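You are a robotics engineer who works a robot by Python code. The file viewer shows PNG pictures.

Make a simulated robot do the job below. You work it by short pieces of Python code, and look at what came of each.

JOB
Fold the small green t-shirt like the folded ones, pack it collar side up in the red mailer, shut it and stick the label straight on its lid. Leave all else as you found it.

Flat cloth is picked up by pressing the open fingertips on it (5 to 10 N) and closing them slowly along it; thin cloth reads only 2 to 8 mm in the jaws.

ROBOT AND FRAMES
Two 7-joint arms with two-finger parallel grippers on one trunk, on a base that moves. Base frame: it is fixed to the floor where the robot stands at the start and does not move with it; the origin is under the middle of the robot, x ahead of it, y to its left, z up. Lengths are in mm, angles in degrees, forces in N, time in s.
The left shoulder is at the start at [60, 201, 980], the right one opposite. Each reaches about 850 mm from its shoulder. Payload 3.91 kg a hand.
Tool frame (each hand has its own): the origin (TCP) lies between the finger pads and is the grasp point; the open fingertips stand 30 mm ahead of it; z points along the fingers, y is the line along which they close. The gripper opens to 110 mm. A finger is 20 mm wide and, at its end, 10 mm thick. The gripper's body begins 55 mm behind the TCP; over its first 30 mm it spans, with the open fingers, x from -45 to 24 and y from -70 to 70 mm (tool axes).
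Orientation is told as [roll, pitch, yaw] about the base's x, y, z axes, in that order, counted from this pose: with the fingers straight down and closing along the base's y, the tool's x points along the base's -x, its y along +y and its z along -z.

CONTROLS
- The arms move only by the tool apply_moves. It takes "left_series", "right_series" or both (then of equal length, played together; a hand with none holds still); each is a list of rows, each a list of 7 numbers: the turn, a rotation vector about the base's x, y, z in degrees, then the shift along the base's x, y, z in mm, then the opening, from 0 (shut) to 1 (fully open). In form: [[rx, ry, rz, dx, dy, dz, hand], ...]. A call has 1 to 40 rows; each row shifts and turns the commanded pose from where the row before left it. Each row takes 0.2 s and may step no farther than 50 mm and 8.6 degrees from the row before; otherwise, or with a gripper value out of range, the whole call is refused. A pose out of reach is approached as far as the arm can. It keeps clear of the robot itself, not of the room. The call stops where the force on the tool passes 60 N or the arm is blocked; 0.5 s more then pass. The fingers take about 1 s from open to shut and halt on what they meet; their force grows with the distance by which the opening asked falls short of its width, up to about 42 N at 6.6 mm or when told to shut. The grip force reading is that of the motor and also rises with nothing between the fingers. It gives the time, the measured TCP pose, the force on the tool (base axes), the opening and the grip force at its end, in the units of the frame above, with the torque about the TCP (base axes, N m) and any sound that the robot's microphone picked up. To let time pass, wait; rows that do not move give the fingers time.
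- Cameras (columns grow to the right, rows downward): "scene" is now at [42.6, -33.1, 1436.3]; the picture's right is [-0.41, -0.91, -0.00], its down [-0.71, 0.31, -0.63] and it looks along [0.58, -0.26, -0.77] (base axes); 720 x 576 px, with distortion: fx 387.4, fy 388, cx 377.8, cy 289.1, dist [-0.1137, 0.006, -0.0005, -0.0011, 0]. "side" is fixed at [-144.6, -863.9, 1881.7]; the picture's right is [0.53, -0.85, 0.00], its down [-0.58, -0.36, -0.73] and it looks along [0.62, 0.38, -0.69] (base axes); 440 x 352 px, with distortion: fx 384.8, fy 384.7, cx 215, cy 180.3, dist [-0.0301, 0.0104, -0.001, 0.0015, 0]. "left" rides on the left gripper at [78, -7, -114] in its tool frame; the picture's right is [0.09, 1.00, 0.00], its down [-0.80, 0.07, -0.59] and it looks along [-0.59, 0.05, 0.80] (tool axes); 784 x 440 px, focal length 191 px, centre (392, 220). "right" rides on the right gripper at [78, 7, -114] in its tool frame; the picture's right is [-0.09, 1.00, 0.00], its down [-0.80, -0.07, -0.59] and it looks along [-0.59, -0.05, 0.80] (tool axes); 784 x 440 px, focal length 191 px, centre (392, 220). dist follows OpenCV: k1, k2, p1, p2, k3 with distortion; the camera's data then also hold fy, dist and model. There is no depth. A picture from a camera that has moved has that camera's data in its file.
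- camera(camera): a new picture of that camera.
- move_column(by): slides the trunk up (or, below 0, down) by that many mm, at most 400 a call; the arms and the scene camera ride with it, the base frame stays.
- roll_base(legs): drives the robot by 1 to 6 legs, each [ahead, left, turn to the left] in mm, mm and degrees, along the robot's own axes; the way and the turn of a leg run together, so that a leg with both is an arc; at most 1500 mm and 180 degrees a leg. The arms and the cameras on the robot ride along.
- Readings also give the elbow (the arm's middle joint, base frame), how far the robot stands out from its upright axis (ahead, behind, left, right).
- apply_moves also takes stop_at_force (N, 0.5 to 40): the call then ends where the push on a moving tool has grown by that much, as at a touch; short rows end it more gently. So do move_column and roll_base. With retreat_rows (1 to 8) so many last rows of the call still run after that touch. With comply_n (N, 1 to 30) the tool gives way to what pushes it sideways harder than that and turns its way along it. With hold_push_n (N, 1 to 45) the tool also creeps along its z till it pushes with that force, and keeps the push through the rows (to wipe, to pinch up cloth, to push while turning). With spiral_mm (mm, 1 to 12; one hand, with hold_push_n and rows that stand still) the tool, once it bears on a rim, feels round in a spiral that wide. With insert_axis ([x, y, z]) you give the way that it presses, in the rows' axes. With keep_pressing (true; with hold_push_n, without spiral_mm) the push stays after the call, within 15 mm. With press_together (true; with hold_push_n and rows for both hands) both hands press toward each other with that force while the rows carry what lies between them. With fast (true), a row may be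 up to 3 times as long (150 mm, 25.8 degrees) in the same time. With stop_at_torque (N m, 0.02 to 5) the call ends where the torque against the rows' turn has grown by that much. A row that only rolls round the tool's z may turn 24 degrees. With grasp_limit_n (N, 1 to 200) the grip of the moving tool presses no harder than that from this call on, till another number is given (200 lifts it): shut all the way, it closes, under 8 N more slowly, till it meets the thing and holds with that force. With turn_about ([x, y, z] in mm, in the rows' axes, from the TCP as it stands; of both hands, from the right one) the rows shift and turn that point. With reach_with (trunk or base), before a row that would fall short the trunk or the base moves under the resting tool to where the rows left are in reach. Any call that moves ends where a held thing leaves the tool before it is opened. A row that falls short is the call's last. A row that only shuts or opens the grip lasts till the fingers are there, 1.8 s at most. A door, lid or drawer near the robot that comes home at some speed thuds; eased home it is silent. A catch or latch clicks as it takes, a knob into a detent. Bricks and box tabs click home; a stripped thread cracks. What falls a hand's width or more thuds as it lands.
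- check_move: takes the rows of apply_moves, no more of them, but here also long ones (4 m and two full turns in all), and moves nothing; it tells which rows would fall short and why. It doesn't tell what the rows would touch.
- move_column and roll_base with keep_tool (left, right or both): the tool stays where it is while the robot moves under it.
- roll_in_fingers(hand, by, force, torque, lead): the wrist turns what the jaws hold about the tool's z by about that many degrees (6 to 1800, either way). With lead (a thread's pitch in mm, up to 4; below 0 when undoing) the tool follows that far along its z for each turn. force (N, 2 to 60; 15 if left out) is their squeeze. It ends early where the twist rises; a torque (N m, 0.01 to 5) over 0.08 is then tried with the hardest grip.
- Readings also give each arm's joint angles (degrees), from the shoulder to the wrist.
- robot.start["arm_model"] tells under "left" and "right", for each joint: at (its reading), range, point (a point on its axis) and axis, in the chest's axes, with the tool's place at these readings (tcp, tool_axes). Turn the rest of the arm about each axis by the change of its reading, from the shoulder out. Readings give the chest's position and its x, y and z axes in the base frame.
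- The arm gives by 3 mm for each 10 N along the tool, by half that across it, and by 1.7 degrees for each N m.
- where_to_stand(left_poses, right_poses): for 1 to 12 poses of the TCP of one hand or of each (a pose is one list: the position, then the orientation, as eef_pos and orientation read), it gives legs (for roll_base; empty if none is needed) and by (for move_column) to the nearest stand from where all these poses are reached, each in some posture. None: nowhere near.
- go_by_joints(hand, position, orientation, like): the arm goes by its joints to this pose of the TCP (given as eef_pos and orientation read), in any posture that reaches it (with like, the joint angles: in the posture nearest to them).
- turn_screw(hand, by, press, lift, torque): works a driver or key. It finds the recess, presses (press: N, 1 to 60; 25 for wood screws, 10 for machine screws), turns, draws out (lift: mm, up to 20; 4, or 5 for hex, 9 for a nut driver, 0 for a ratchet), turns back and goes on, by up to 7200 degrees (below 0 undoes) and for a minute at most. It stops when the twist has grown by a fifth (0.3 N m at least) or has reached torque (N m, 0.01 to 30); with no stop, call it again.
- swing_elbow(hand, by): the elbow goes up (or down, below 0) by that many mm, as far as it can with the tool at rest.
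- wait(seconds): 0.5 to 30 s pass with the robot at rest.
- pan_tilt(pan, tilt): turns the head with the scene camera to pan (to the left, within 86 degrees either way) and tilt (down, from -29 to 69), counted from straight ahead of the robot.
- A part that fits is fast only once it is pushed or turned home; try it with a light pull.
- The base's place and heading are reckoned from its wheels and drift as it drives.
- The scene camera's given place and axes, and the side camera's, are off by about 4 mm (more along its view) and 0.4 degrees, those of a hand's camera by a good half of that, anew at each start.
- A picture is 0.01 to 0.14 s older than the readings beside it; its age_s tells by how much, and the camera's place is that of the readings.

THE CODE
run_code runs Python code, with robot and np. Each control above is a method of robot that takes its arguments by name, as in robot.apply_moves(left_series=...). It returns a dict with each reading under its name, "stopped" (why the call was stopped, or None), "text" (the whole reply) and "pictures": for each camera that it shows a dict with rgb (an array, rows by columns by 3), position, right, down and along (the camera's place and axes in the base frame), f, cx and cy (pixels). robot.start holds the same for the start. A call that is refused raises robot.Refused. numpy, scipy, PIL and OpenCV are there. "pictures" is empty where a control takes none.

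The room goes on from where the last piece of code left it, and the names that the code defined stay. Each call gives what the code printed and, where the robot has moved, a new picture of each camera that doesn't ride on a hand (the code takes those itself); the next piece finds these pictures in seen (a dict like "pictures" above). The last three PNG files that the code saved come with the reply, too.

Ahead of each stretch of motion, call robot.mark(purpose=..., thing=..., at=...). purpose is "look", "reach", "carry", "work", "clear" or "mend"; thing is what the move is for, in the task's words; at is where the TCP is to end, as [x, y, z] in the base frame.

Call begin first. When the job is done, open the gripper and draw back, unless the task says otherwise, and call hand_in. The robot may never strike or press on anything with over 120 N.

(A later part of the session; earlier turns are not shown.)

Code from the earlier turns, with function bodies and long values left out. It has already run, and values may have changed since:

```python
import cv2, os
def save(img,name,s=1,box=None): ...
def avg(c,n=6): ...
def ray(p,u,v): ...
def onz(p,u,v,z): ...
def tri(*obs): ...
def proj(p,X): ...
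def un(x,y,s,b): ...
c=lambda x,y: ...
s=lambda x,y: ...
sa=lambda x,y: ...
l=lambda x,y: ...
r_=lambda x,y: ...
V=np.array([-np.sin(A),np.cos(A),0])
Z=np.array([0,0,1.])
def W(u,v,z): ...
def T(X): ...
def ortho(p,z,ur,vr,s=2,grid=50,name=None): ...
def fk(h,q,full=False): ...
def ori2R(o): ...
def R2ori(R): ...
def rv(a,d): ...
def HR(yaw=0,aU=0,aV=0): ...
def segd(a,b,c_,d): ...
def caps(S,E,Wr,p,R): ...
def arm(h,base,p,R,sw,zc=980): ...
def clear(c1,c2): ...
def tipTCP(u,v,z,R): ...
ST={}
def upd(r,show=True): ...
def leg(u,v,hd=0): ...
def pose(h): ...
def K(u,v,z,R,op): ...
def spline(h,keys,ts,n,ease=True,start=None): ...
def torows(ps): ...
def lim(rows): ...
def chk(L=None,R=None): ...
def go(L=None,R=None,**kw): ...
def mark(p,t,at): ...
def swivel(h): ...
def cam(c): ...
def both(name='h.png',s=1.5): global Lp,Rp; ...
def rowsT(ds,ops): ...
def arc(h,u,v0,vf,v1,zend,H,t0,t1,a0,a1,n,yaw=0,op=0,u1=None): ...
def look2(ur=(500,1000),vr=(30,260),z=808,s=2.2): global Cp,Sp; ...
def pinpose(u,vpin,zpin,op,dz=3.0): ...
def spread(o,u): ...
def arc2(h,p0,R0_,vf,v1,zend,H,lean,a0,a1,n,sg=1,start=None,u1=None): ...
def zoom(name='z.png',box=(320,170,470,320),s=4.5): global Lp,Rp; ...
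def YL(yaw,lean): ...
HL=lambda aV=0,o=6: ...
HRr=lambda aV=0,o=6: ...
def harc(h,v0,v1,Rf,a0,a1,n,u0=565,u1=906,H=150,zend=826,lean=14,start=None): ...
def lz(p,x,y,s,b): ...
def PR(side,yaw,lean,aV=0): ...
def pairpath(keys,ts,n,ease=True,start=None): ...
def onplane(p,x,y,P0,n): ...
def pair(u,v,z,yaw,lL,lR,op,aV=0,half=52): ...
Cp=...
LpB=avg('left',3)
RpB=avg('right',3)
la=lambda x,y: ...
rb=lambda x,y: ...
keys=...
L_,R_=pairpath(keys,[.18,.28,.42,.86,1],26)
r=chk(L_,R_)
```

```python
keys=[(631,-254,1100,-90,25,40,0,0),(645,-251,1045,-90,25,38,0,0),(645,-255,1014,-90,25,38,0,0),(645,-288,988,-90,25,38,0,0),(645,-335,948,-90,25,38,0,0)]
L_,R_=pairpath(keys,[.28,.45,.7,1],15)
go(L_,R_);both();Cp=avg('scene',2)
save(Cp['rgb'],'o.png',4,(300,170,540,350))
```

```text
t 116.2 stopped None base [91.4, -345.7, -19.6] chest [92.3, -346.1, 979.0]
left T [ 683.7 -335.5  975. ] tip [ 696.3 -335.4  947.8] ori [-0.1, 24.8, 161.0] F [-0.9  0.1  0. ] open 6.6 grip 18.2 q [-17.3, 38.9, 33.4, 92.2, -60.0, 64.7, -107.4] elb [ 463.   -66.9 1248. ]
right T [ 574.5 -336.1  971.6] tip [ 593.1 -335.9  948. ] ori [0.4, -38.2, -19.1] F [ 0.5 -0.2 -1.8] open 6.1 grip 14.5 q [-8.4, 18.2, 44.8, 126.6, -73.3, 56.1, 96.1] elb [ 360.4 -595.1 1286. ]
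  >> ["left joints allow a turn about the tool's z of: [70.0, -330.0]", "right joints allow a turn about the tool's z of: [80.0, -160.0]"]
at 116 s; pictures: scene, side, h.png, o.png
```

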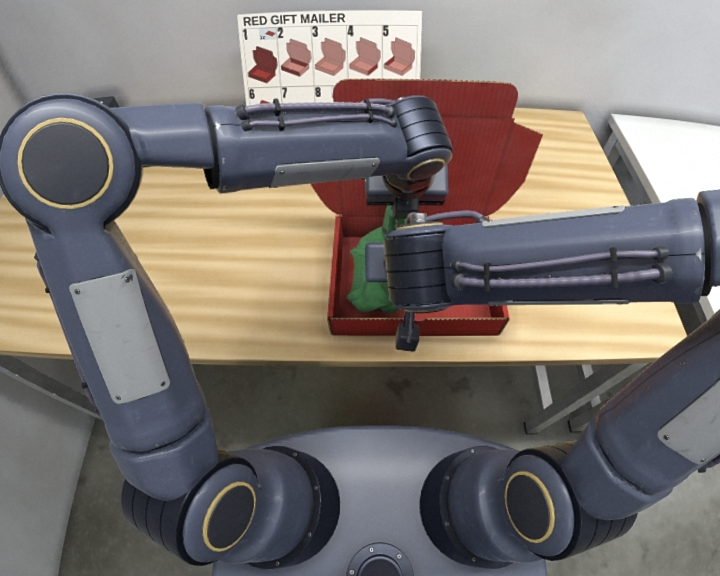

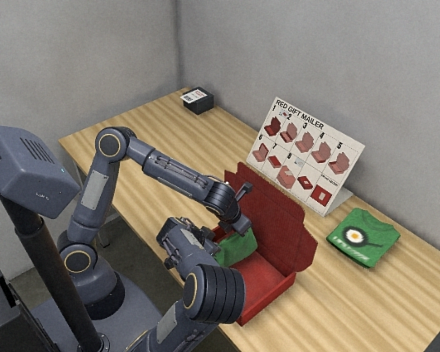

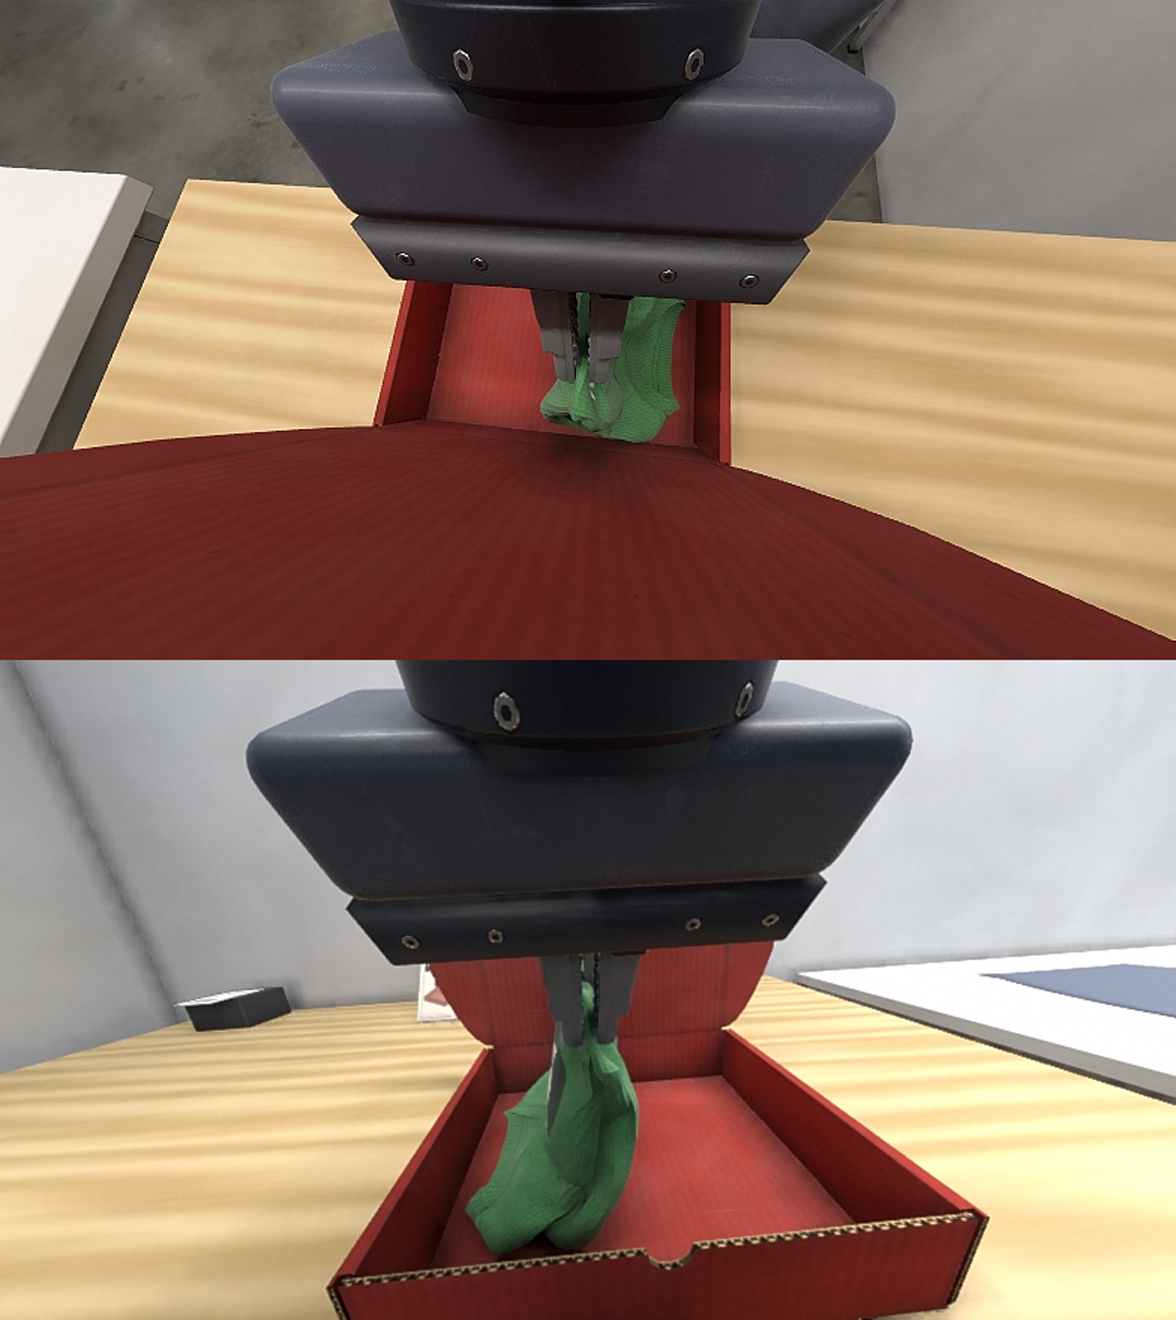

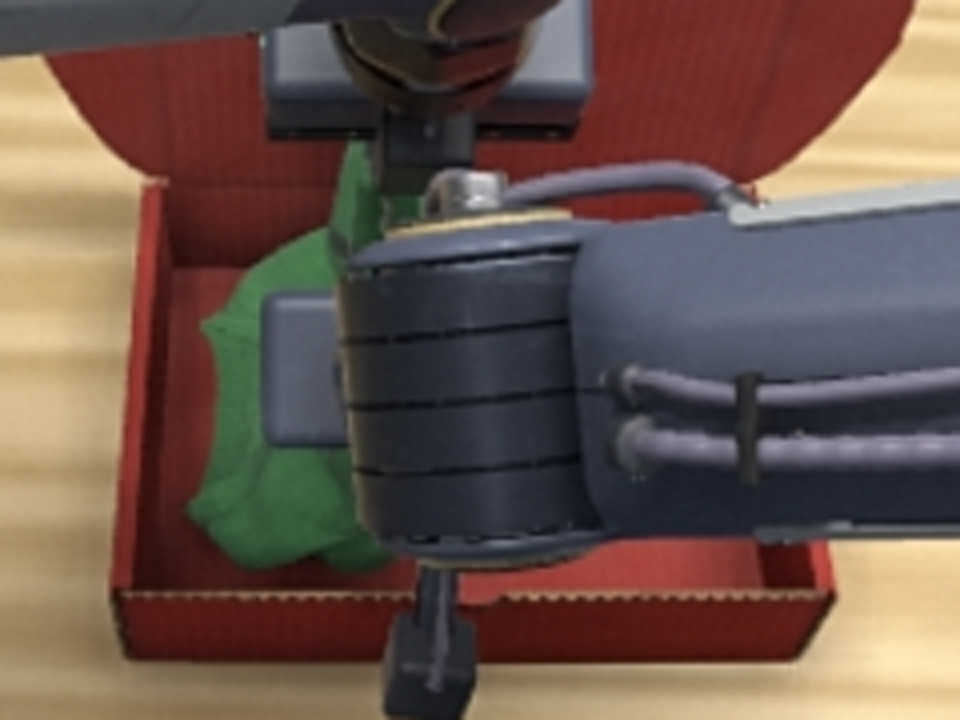

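```python
keys=[(645,-335.5,948,-90,25,38,0,0),(645,-405,890,-90,25,38,0,0),(644,-448,848,-90,25,38,0,0),(644,-463,827,-90,25,38,0,0)]
L_,R_=pairpath(keys,[.5,.85,1],14);r=chk(L_,R_)
if 'every row' in r['text']:
    go(L_,R_);both();Cp=avg('scene',2)
    ortho(Cp,815,(500,790),(-540,-190),3,grid=20,name='o.png')
```

```text
L (np.float64(15.9), np.float64(0.2))
R (np.float64(15.9), np.float64(0.4))
every row is in reach
t 119.5 stopped None base [91.4, -345.7, -19.6] chest [92.1, -346.8, 978.9]
left T [ 682.5 -463.9  854.4] tip [ 695.3 -463.8  827.3] ori [-0.2, 25.3, 161.0] F [-0.8  0.5  1. ] open 6.6 grip 18.0 q [-31.0, 63.3, 26.9, 79.5, -70.4, 60.7, -92.2] elb [ 517.7 -191.9 1175. ]
right T [ 573.3 -463.2  851. ] tip [ 591.8 -463.3  827.4] ori [-0.1, -38.0, -19.2] F [ 0.4  0.1 -0.6] open 6.2 grip 14.3 q [12.6, 21.7, 29.8, 145.3, -120.8, 40.1, 120.7] elb [ 377.8 -633.5 1265. ]
  >> ["left joints allow a turn about the tool's z of: [80.0, -330.0]", "right joints allow a turn about the tool's z of: [90.0, -160.0]"]
at 120 s; pictures: scene, side, h.png, o.png
```

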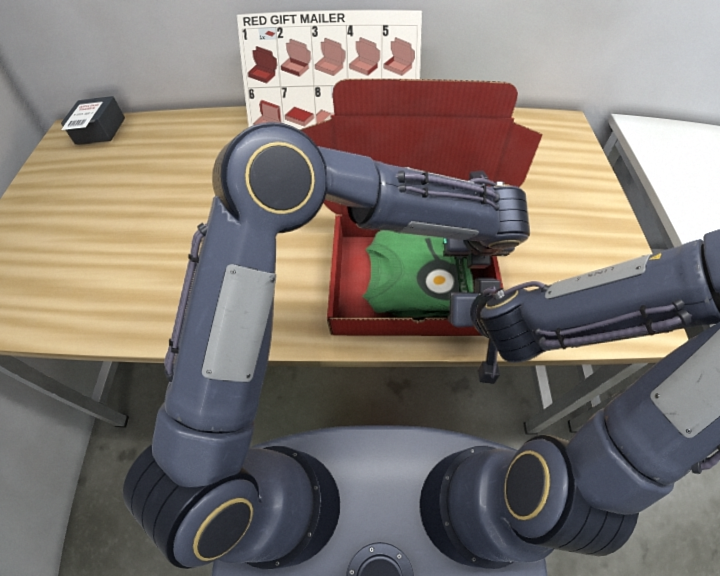

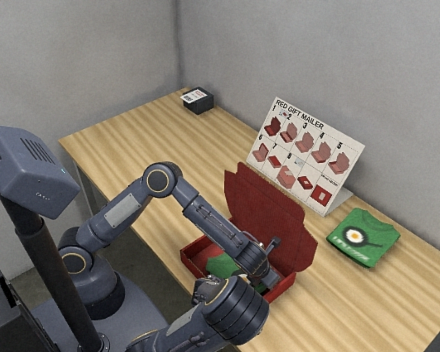

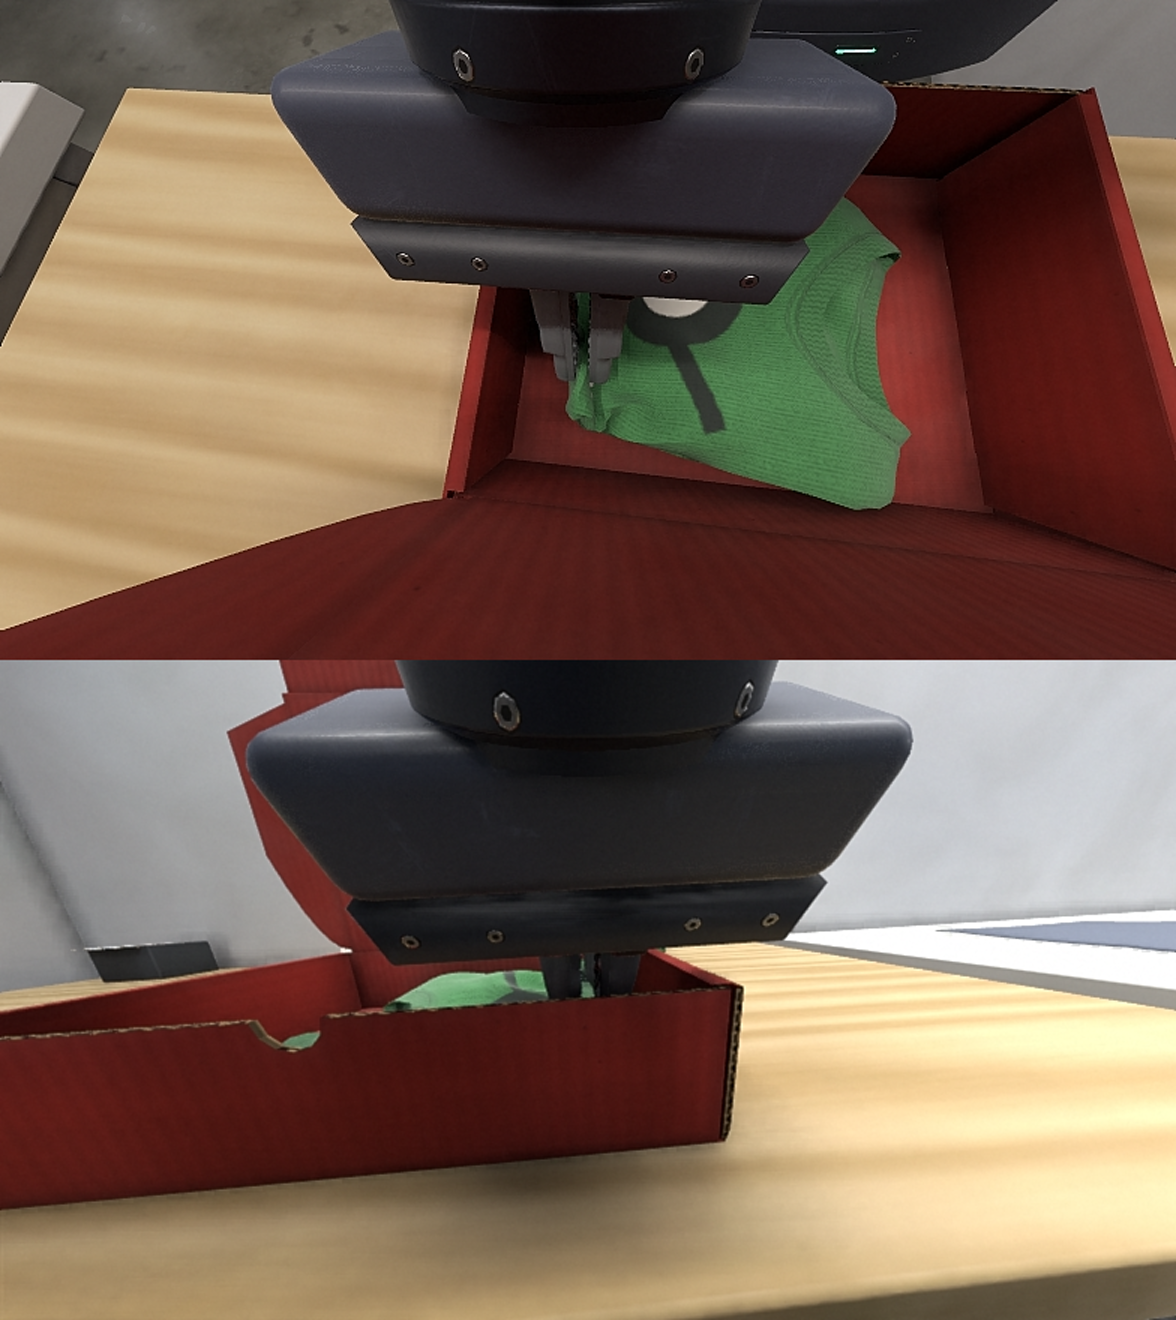

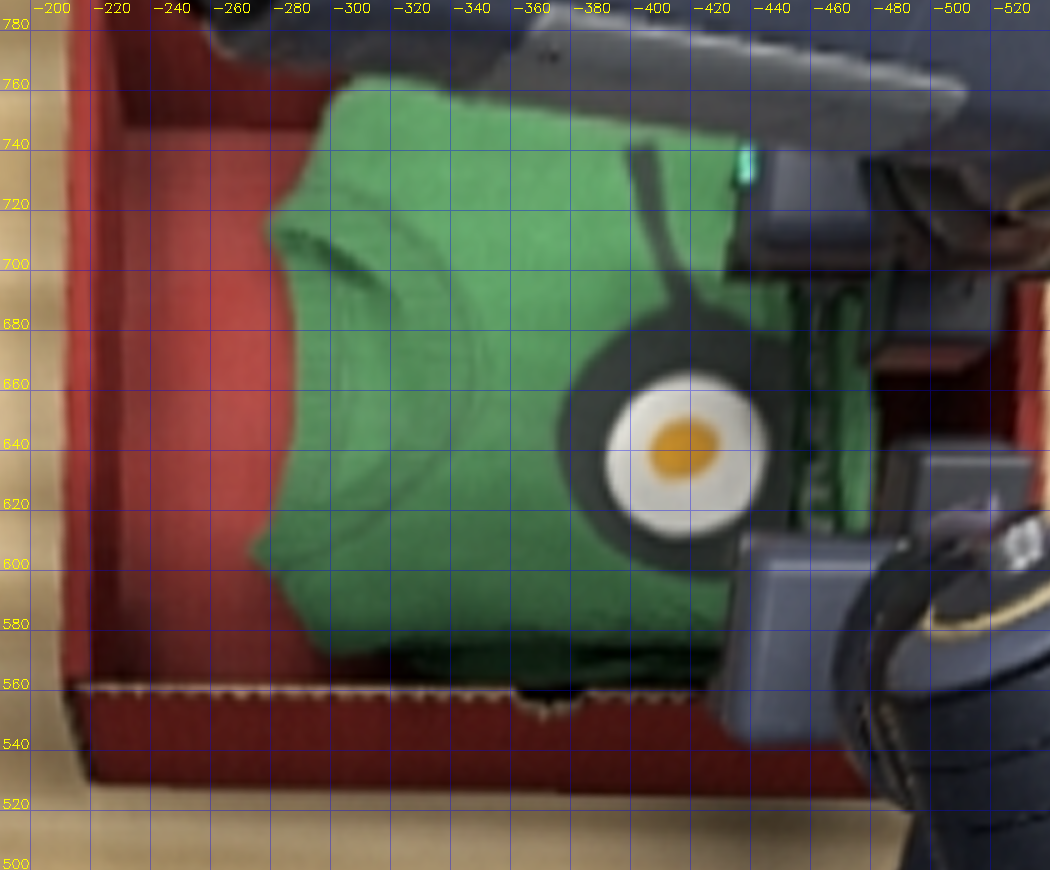

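```python
Lp=avg('left',3);Rp=avg('right',3);Cp=avg('scene',4);Sp=avg('side',4)
def gam(a,g=.7): return (255*(a/255.)**g).astype(np.uint8)
save(gam(np.rot90(Lp['rgb'],2)),'a.png',4,(330,100,680,370))
save(gam(Cp['rgb']),'b.png',7,(325,205,515,340))
save(np.vstack([cv2.resize(gam(np.rot90(Rp['rgb'],2))[180:280,150:500],None,fx=3,fy=3,interpolation=cv2.INTER_CUBIC),cv2.resize(gam(Sp['rgb'])[225:300,175:280],None,fx=10,fy=10,interpolation=cv2.INTER_CUBIC)]),'c.png')
```

```text
at 120 s; pictures: a.png, b.png, c.png
```

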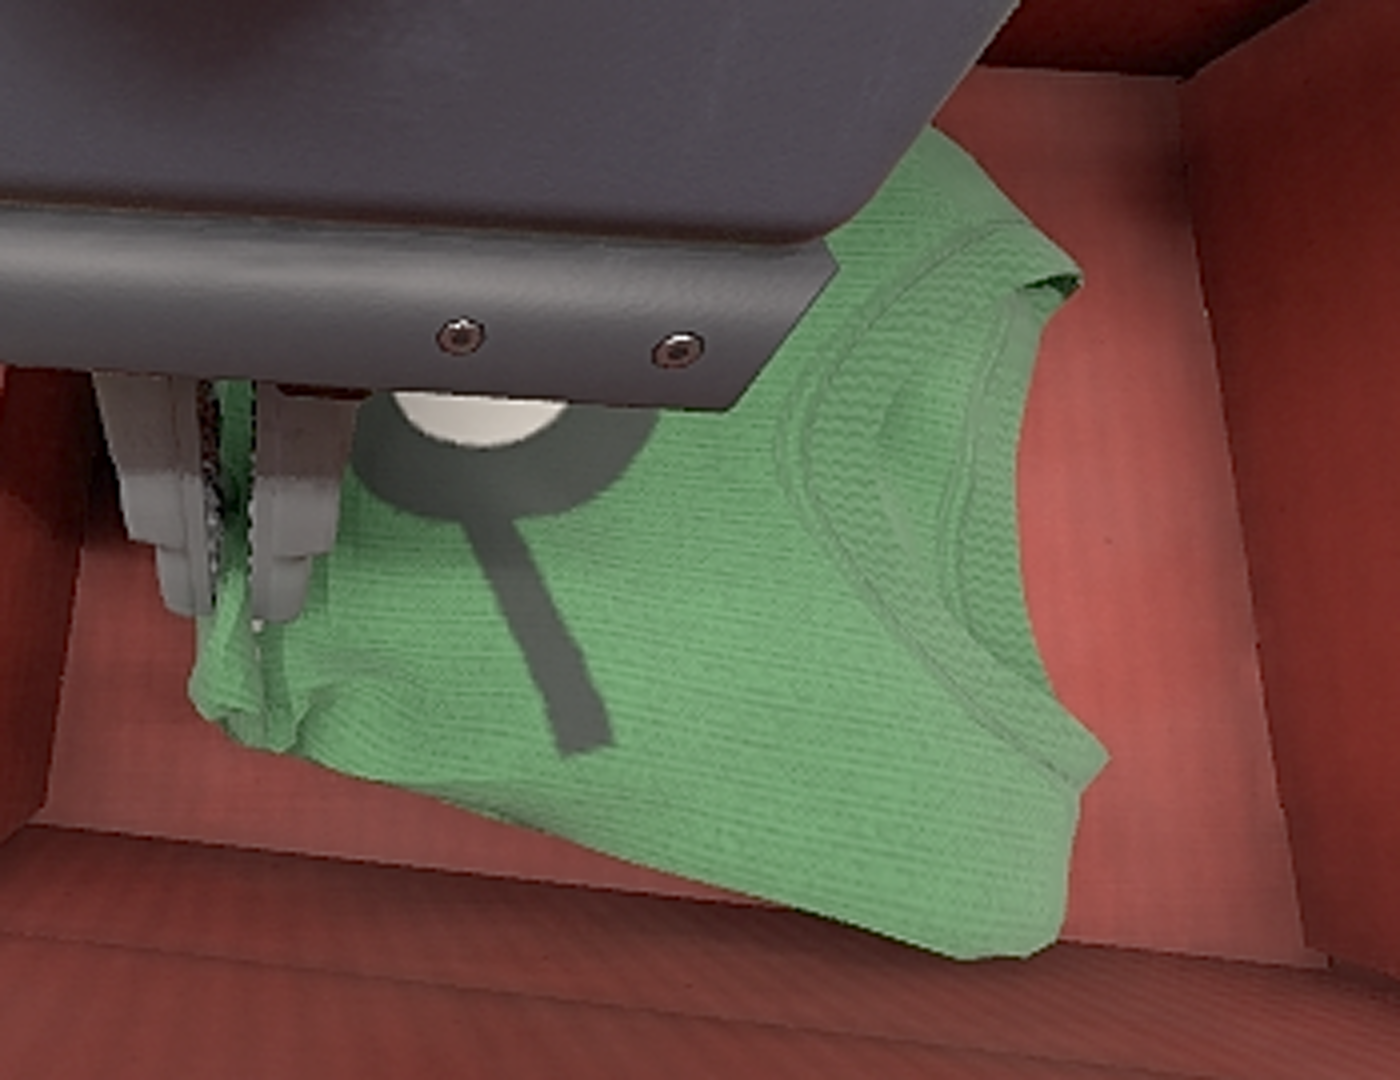

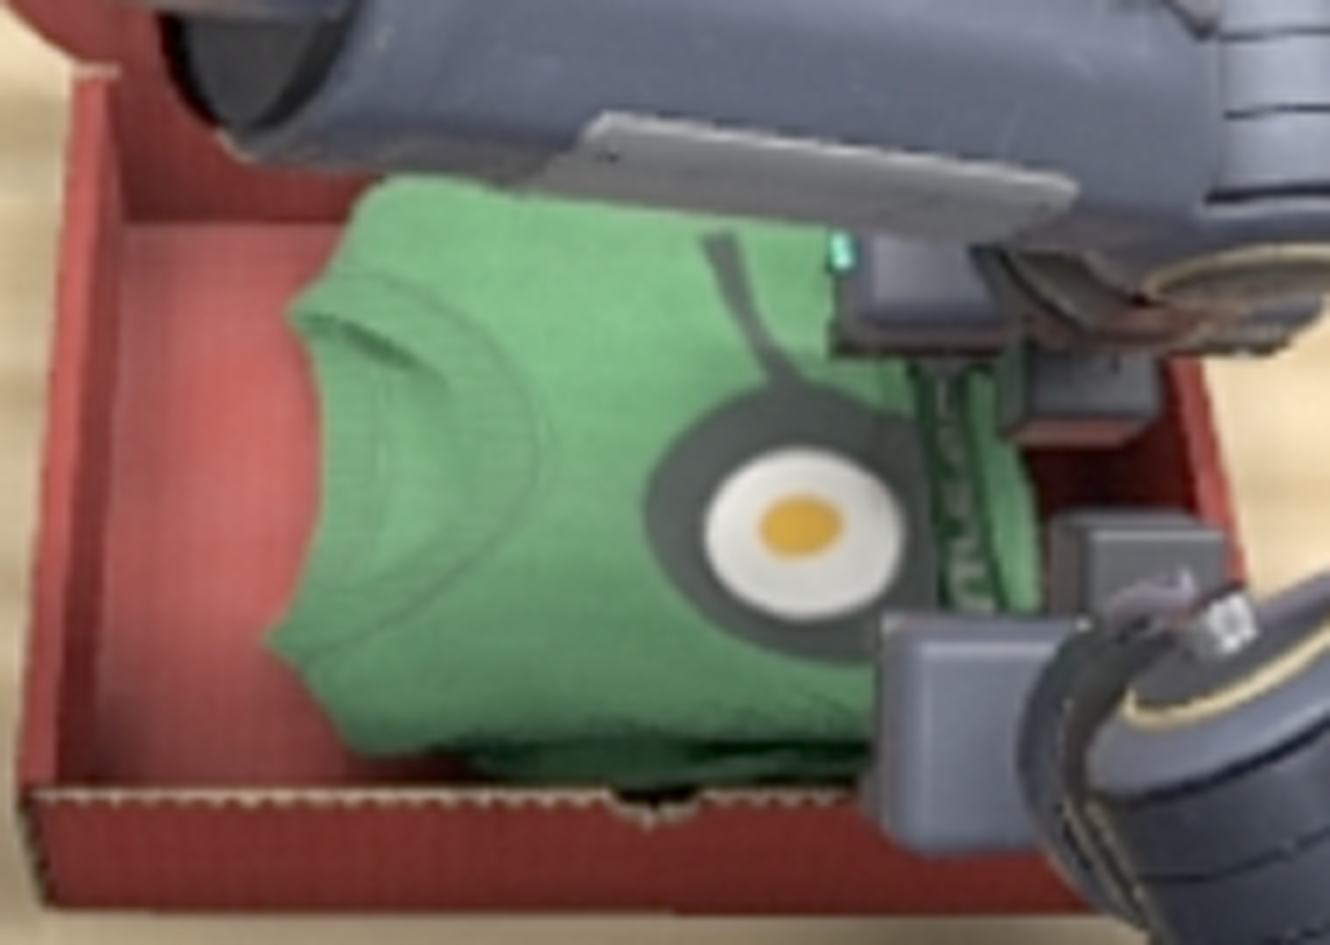

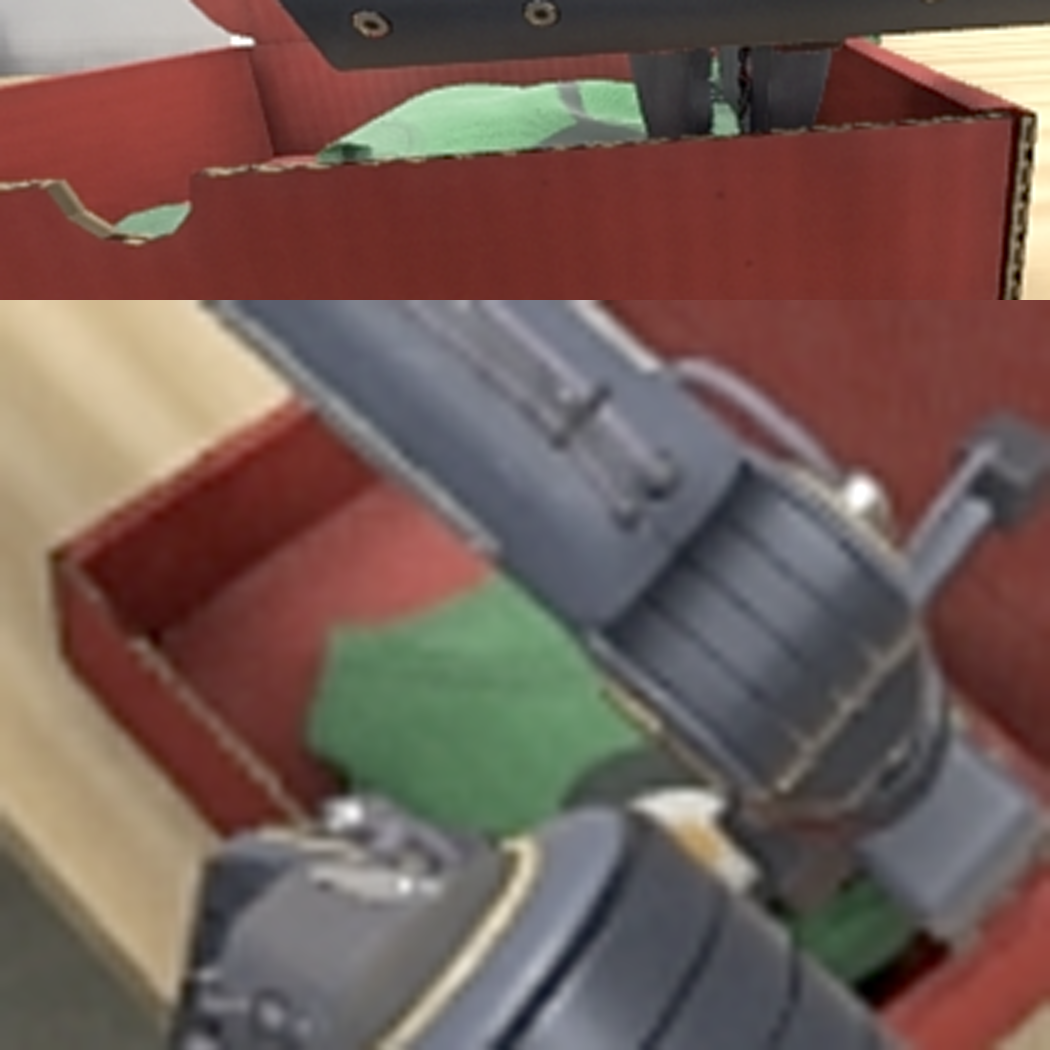

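```python
la=lambda x,y:lz(Lp,x,y,4,(330,100));cb=lambda x,y:(Cp,*un(x,y,7,(325,205)))
for n,o in dict(tipFar=[la(1110,760),cb(288,310)],tipNear=[la(1083,275),cb(263,640)],handle=[la(588,750),cb(718,235)],root=[la(490,520),cb(783,380)],neck=[la(800,450),cb(540,440)],shFar=[la(1045,950),cb(380,185)],floorBL=[la(1325,965),cb(125,224)]).items():
    X,e=tri(*o);print(n,T(X),e)
```

```text
tipFar [ 717.3 -278.4  813.6] [1.1, 1.1]
tipNear [ 606.9 -272.2  815.3] [1.3, 1.3]
handle [ 721.4 -398.2  840.8] [1.4, 1.4]
root [ 678.6 -413.8  830.2] [1.1, 1.1]
neck [ 659.1 -347.7  829.1] [0.3, 0.3]
shFar [ 753.  -305.4  824.9] [0.4, 0.4]
floorBL [ 756.5 -230.   804.3] [0.5, 0.5]
at 120 s; pictures: none, as the robot has not moved
```

```python
keys=[(643.5,-463.5,827,-90,25,38,0,0),(643.5,-462,828,-90,25,38,18,0),(643.5,-463,830,-90,25,38,18,0),(643.5,-479,833,-90,25,38,18,0),(641,-482,850,-90,25,38,18,0),(625,-478,925,-90,25,38,22,0)]
L_,R_=pairpath(keys,[.14,.3,.55,.7,1],14,ease=False)
fix=lambda P_:[P_[0]]+[(p[0],p[1],max(p[2],14.)) for p in P_[1:]]
L_,R_=fix(L_),fix(R_);r=chk(L_,R_)
if 'every row' in r['text']:
    mark('clear','small green t-shirt',R_[-1][0])
    go(L_,R_);both();Cp=avg('scene',2)
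    ortho(Lp,825,(500,790),(-540,-190),3,grid=20,name='o.png')
```

```text
L (np.float64(23.6), np.float64(0.4))
R (np.float64(23.6), np.float64(0.3))
every row is in reach
t 128.2 stopped None base [91.4, -345.7, -19.6] chest [91.7, -346.7, 978.9]
left T [ 664.6 -477.6  951.7] tip [ 677.2 -477.7  924.5] ori [0.3, 24.9, 161.1] F [ 0.1 -0.1 -0.1] open 21.6 grip 0.1 q [-34.6, 56.5, 31.1, 73.9, -62.6, 71.0, -99.2] elb [ 490.7 -184.3 1209. ]
right T [ 554.2 -477.7  948.1] tip [ 572.6 -477.8  924.4] ori [-0.3, -37.9, -18.7] F [-0.6 -0.  -1.3] open 22.2 grip 0.1 q [9.9, -7.5, 29.5, 141.4, -64.2, 27.0, 67.1] elb [ 213.1 -606.7 1297. ]
  >> ["left joints allow a turn about the tool's z of: [70.0, -320.0]", "right joints allow a turn about the tool's z of: [140.0, -160.0]"]
at 128 s; pictures: scene, side, h.png, o.png
```

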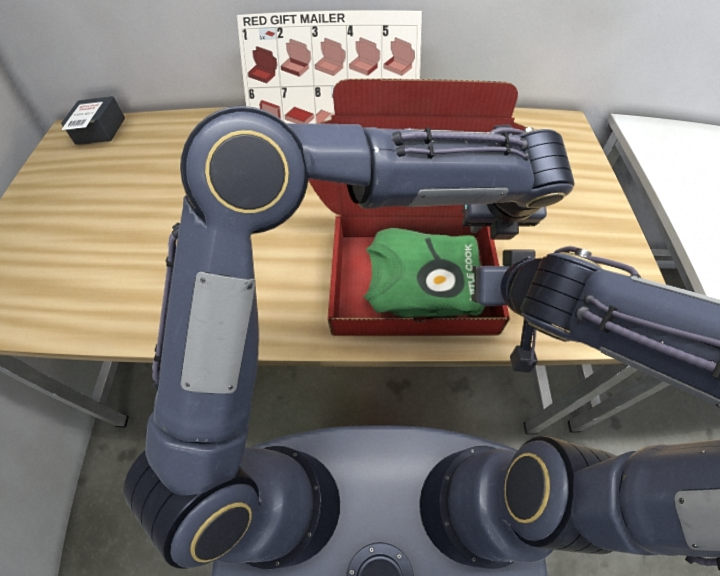

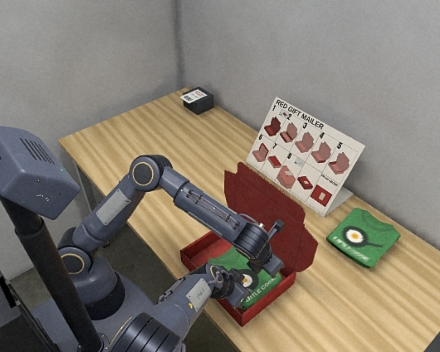

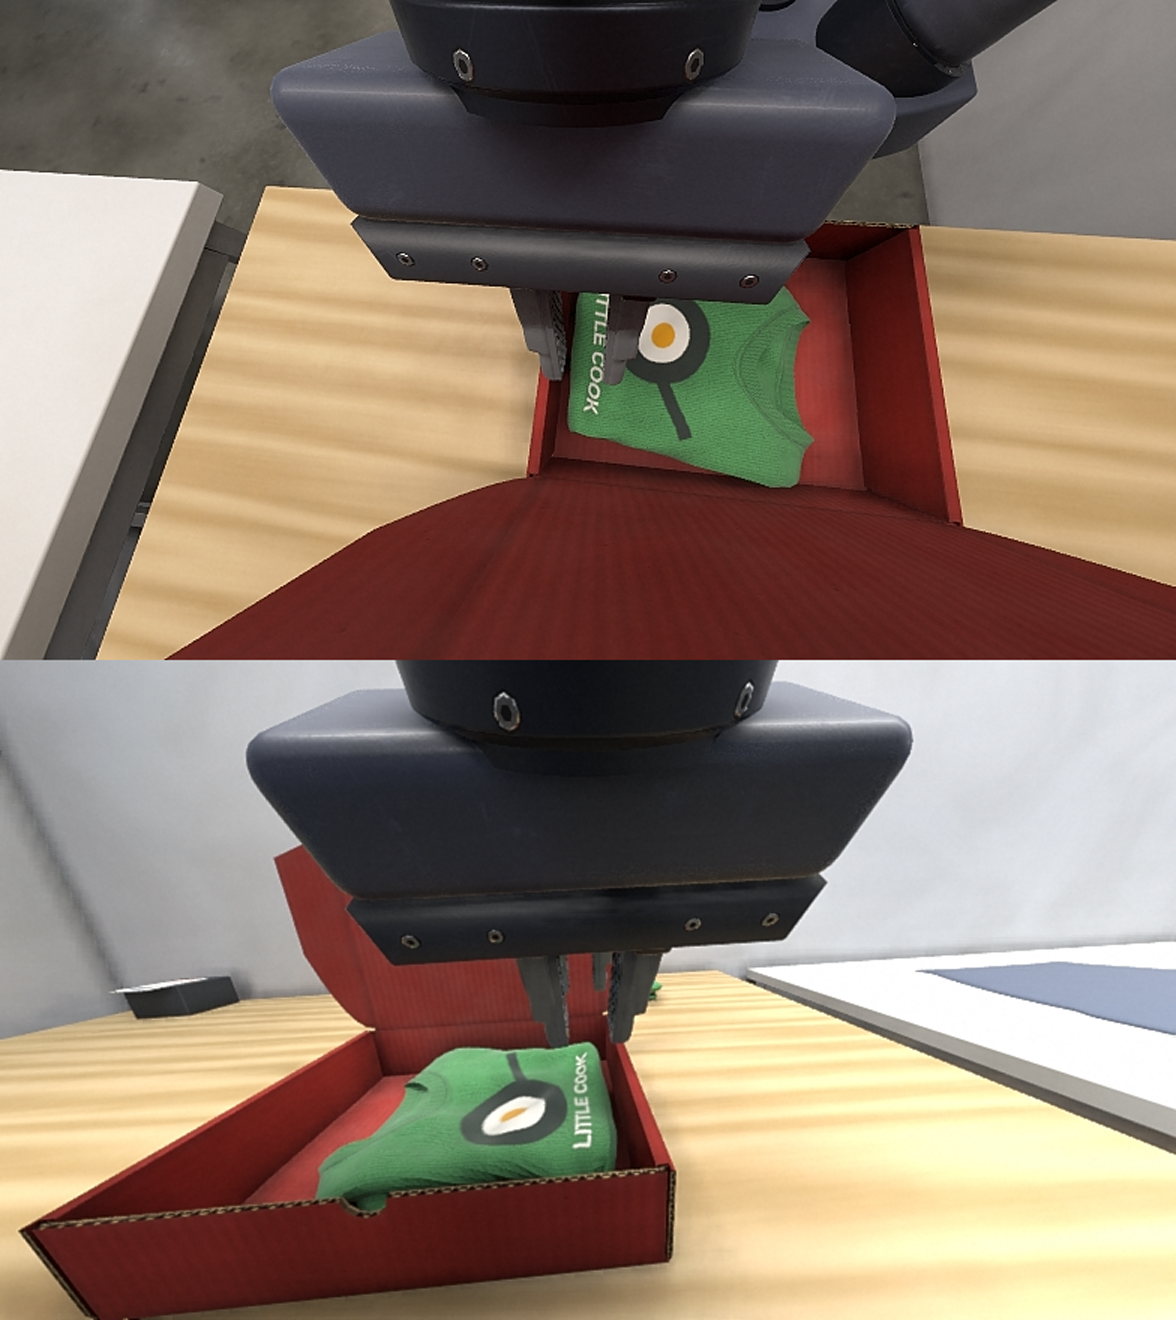

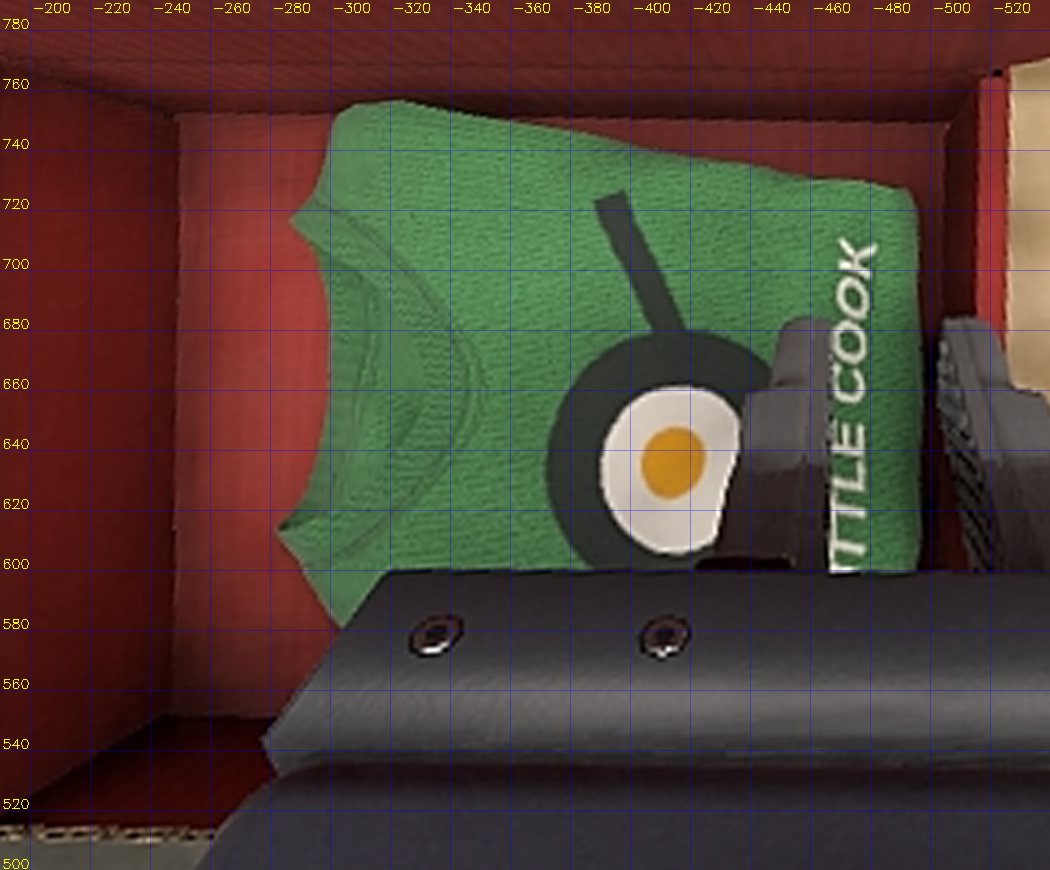

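```python
def FL(f,lam=70): return rv(Z,f-0.8)@HR(-90,-lam)
def FR(f,lam=70): return rv(Z,-f-0.8)@HR(90,lam)
pL=spline('left',[K(655,-405,905,rv(Z,-40)@HR(-90,10),60),K(652,-356,865,HR(-90),88),K(652,-352,822,HR(-90),88)],[.45,.8,1],17)
pR=spline('right',[K(590,-560,965,rv(Z,-62)@HR(90,48),25),K(670,-600,990,rv(Z,-28)@HR(90,62),28),K(750,-585,1000,FR(0),28)],[.33,.68,1],17)
r=chk(pL,pR)
if 'every row' in r['text']:
    mark('work','small green t-shirt: pat it flat and centre it in the mailer',W(646,-330,845))
    go(pL,pR)
    r=upd(robot.apply_moves(left_series=rowsT([(0,0,-2)]*7,[88]*7),stop_at_force=1.5))
    both()
```

```text
L (np.float64(15.5), np.float64(8.1))
R (np.float64(23.6), np.float64(7.2))
every row is in reach
t 132.1 stopped None base [91.4, -345.7, -19.6] chest [92.4, -347.4, 978.6]
left T [ 652.6 -352.2  852.6] tip [ 652.6 -352.2  822.6] ori [0.0, 0.0, -109.1] F [-0.2  0.2  0.8] open 88.3 grip 0.1 q [-19.9, 52.3, 21.6, 86.7, -38.2, 62.1, -30.4] elb [ 511.5 -112.6 1204. ]
right T [ 749.5 -612.8 1010. ] tip [ 749.8 -584.6  999.7] ori [0.8, -70.0, 69.6] F [ 1.  -0.3 -1.6] open 28.2 grip 0.1 q [-127.2, -63.5, -99.5, 51.7, -13.1, 96.7, -83.5] elb [ 437.1 -778.1 1038. ]
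  >> ["left joints allow a turn about the tool's z of: [160.0, -270.0]", "right joints allow a turn about the tool's z of: [260.0, -100.0]"]
t 133.6 stopped stopped in row 5 (left hand): the force on the tool changed by as much as was asked; the commanded pose now lies on the row's line, as far along as the tool got base [91.4, -345.7, -19.6] chest [92.5, -347.4, 978.6]
left T [ 652.8 -352.1  847.9] tip [ 652.8 -352.1  817.9] ori [0.0, 0.0, -109.1] F [-0.2  0.3  1.4] open 88.4 grip 0.0 q [-19.8, 52.6, 21.3, 86.9, -38.5, 61.5, -30.3] elb [ 512.8 -113.2 1203. ]
right T [ 749.6 -612.9 1010.1] tip [ 749.9 -584.7  999.8] ori [0.8, -70.0, 69.5] F [ 1.1 -0.2 -1.5] open 28.2 grip 0.0 q [-127.1, -63.5, -99.5, 51.8, -13.1, 96.6, -83.4] elb [ 437.1 -778.1 1038. ]
  >> ["left joints allow a turn about the tool's z of: [160.0, -270.0]", "stopped in row 5 (left hand): the force on the tool changed by as much as was asked; the commanded pose now lies on the row's line, as far along as the tool got"]
at 134 s; pictures: scene, side, h.png
```

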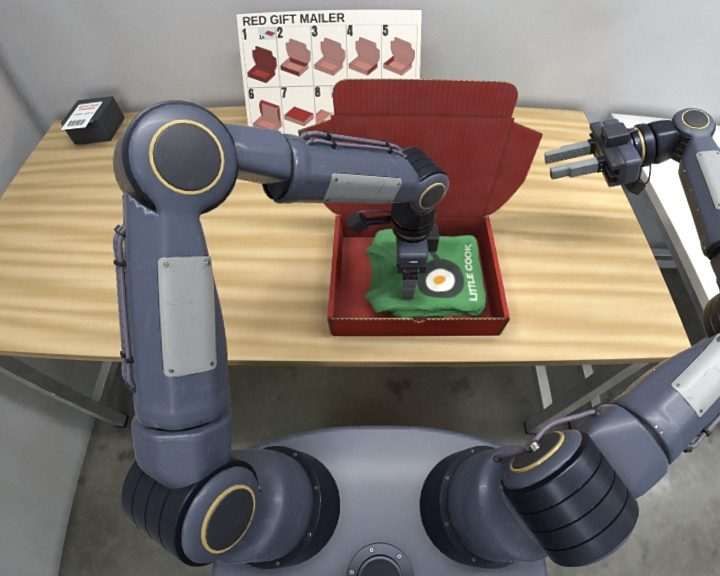

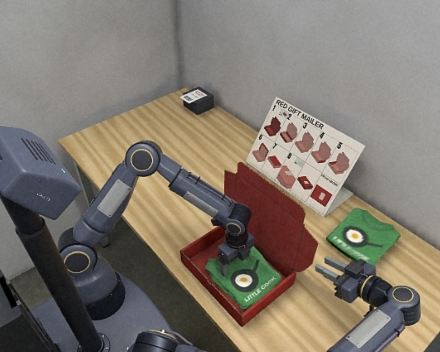

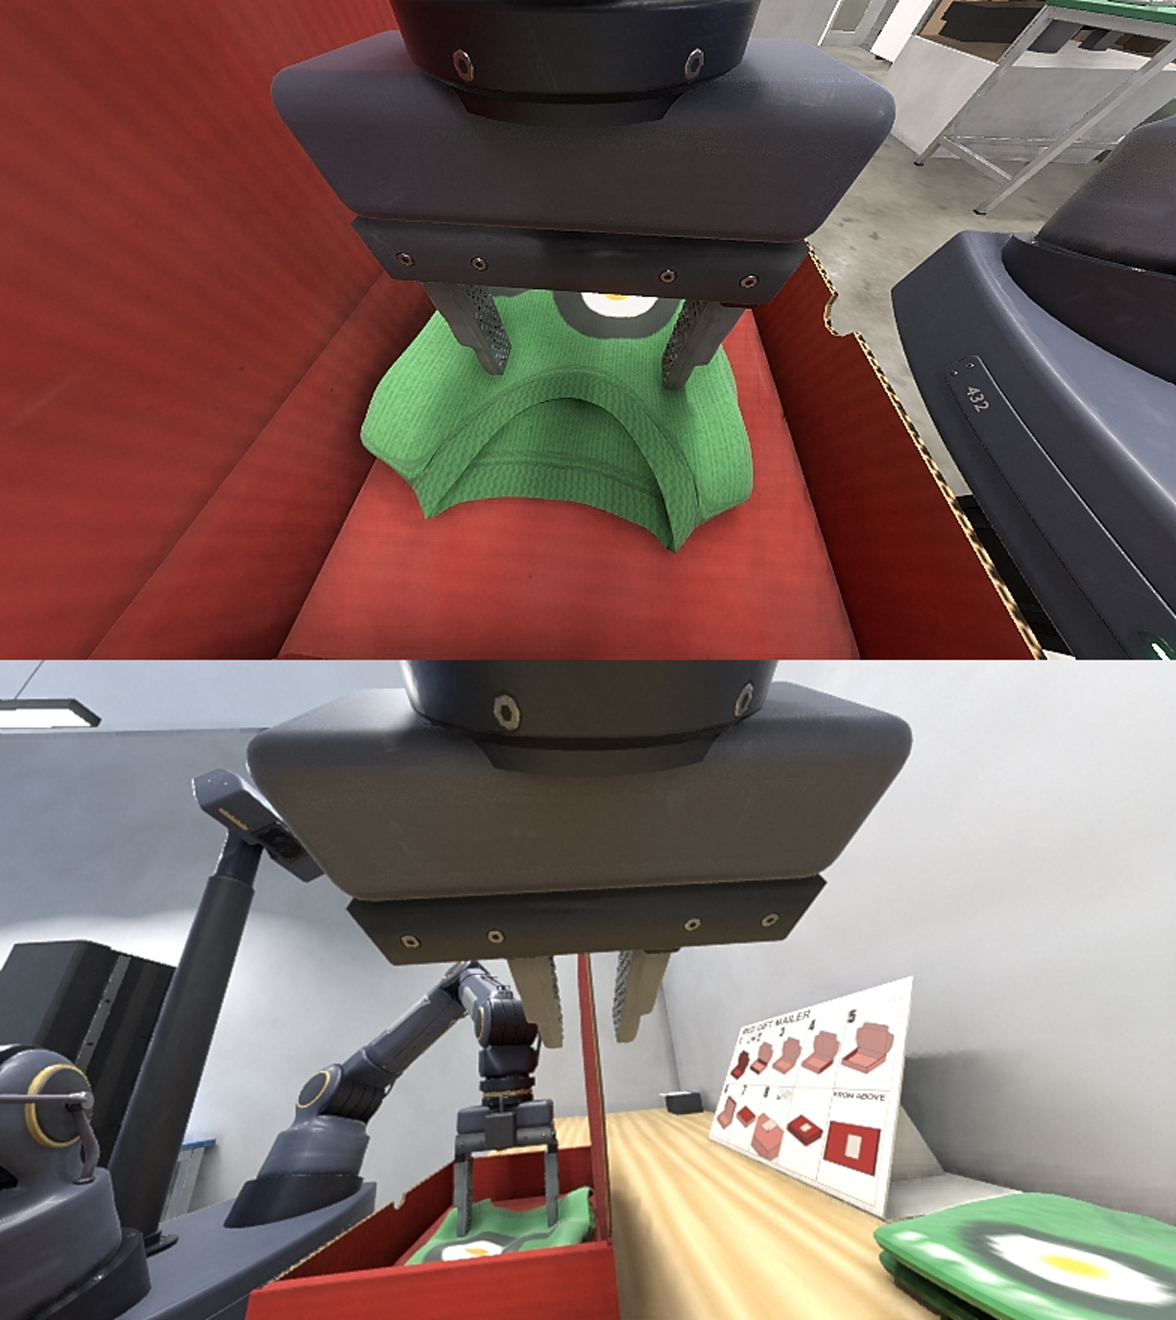

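```python
ds=[(0,0,-1.5),(-1,3,0),(-2,5,0),(-2,5,0),(-2,5,0),(-1,3,0),(0,0,8),(0,0,18),(0,4,25),(0,12,25)]
r=upd(robot.apply_moves(left_series=rowsT(ds,[88]*10)))
Lp=avg('left',2);Cp=avg('scene',3);Rp=avg('right',2)
save(np.hstack([ortho(Cp,825,(500,790),(-540,-190),2.2,grid=20),ortho(Lp,820,(500,790),(-540,-190),2.2,grid=20)]),'o.png')
CL=np.array([759.0,-231.5]);CR=np.array([754.7,-502.5])
def flapL(f,w=22,z=995,op=9,lag=0):
    d=T(rv(Z,f-0.8)@V);return K(CL[0]+w*d[0],CL[1]+w*d[1],z,FL(f+lag),op)
def flapR(f,w=22,z=995,op=9,lag=0):
    d=T(rv(Z,-f-0.8)@(-V));return K(CR[0]+w*d[0],CR[1]+w*d[1],z,FR(f+lag),op)
pL=spline('left',[K(660,-230,960,HR(-90,-20),60),K(690,-135,990,HR(-90,-50),40),flapL(0,85,1000,28)],[.35,.7,1],8)
pR=[(*pose('right'),28)]*9
sq=[(0,0),(20,20),(40,40),(60,55),(80,60),(100,60),(120,60),(135,60),(115,65),(95,85),(75,105),(65,120),(60,135),(65,115),(90,90)]
chk(pL+[flapL(a) for a,b in sq],pR+[flapR(b) for a,b in sq])
```

```text
t 136.0 stopped None base [91.4, -345.7, -19.6] chest [92.5, -347.2, 978.6]
left T [ 644.2 -314.7  922.1] tip [ 644.2 -314.7  892.1] ori [0.0, 0.0, -109.1] F [-0.2  0.   0. ] open 88.3 grip 0.1 q [-17.3, 41.7, 24.0, 89.0, -34.0, 69.1, -35.0] elb [ 475.1  -74.4 1239. ]
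right T [ 749.6 -612.9 1010.1] tip [ 749.9 -584.7  999.8] ori [0.8, -70.0, 69.5] F [ 0.9 -0.1 -1.6] open 28.2 grip 0.1 q [-127.2, -63.5, -99.5, 51.7, -13.1, 96.6, -83.5] elb [ 437.1 -778.1 1038. ]
  >> ["left joints allow a turn about the tool's z of: [150.0, -280.0]"]
L (np.float64(63.4), np.float64(25.0))
R (np.float64(60.5), np.float64(25.0))
right hand would fall short: row 19, 20, 21, 22, 23 (row 19: joint 1 at its end (1 is at the shoulder); short by 8.0 mm and 7.0 degrees; another posture of the arm reaches the last pose; with reach_with the robot looks for a place from which the rows are in reach)
at 136 s; pictures: scene, side, o.png
```

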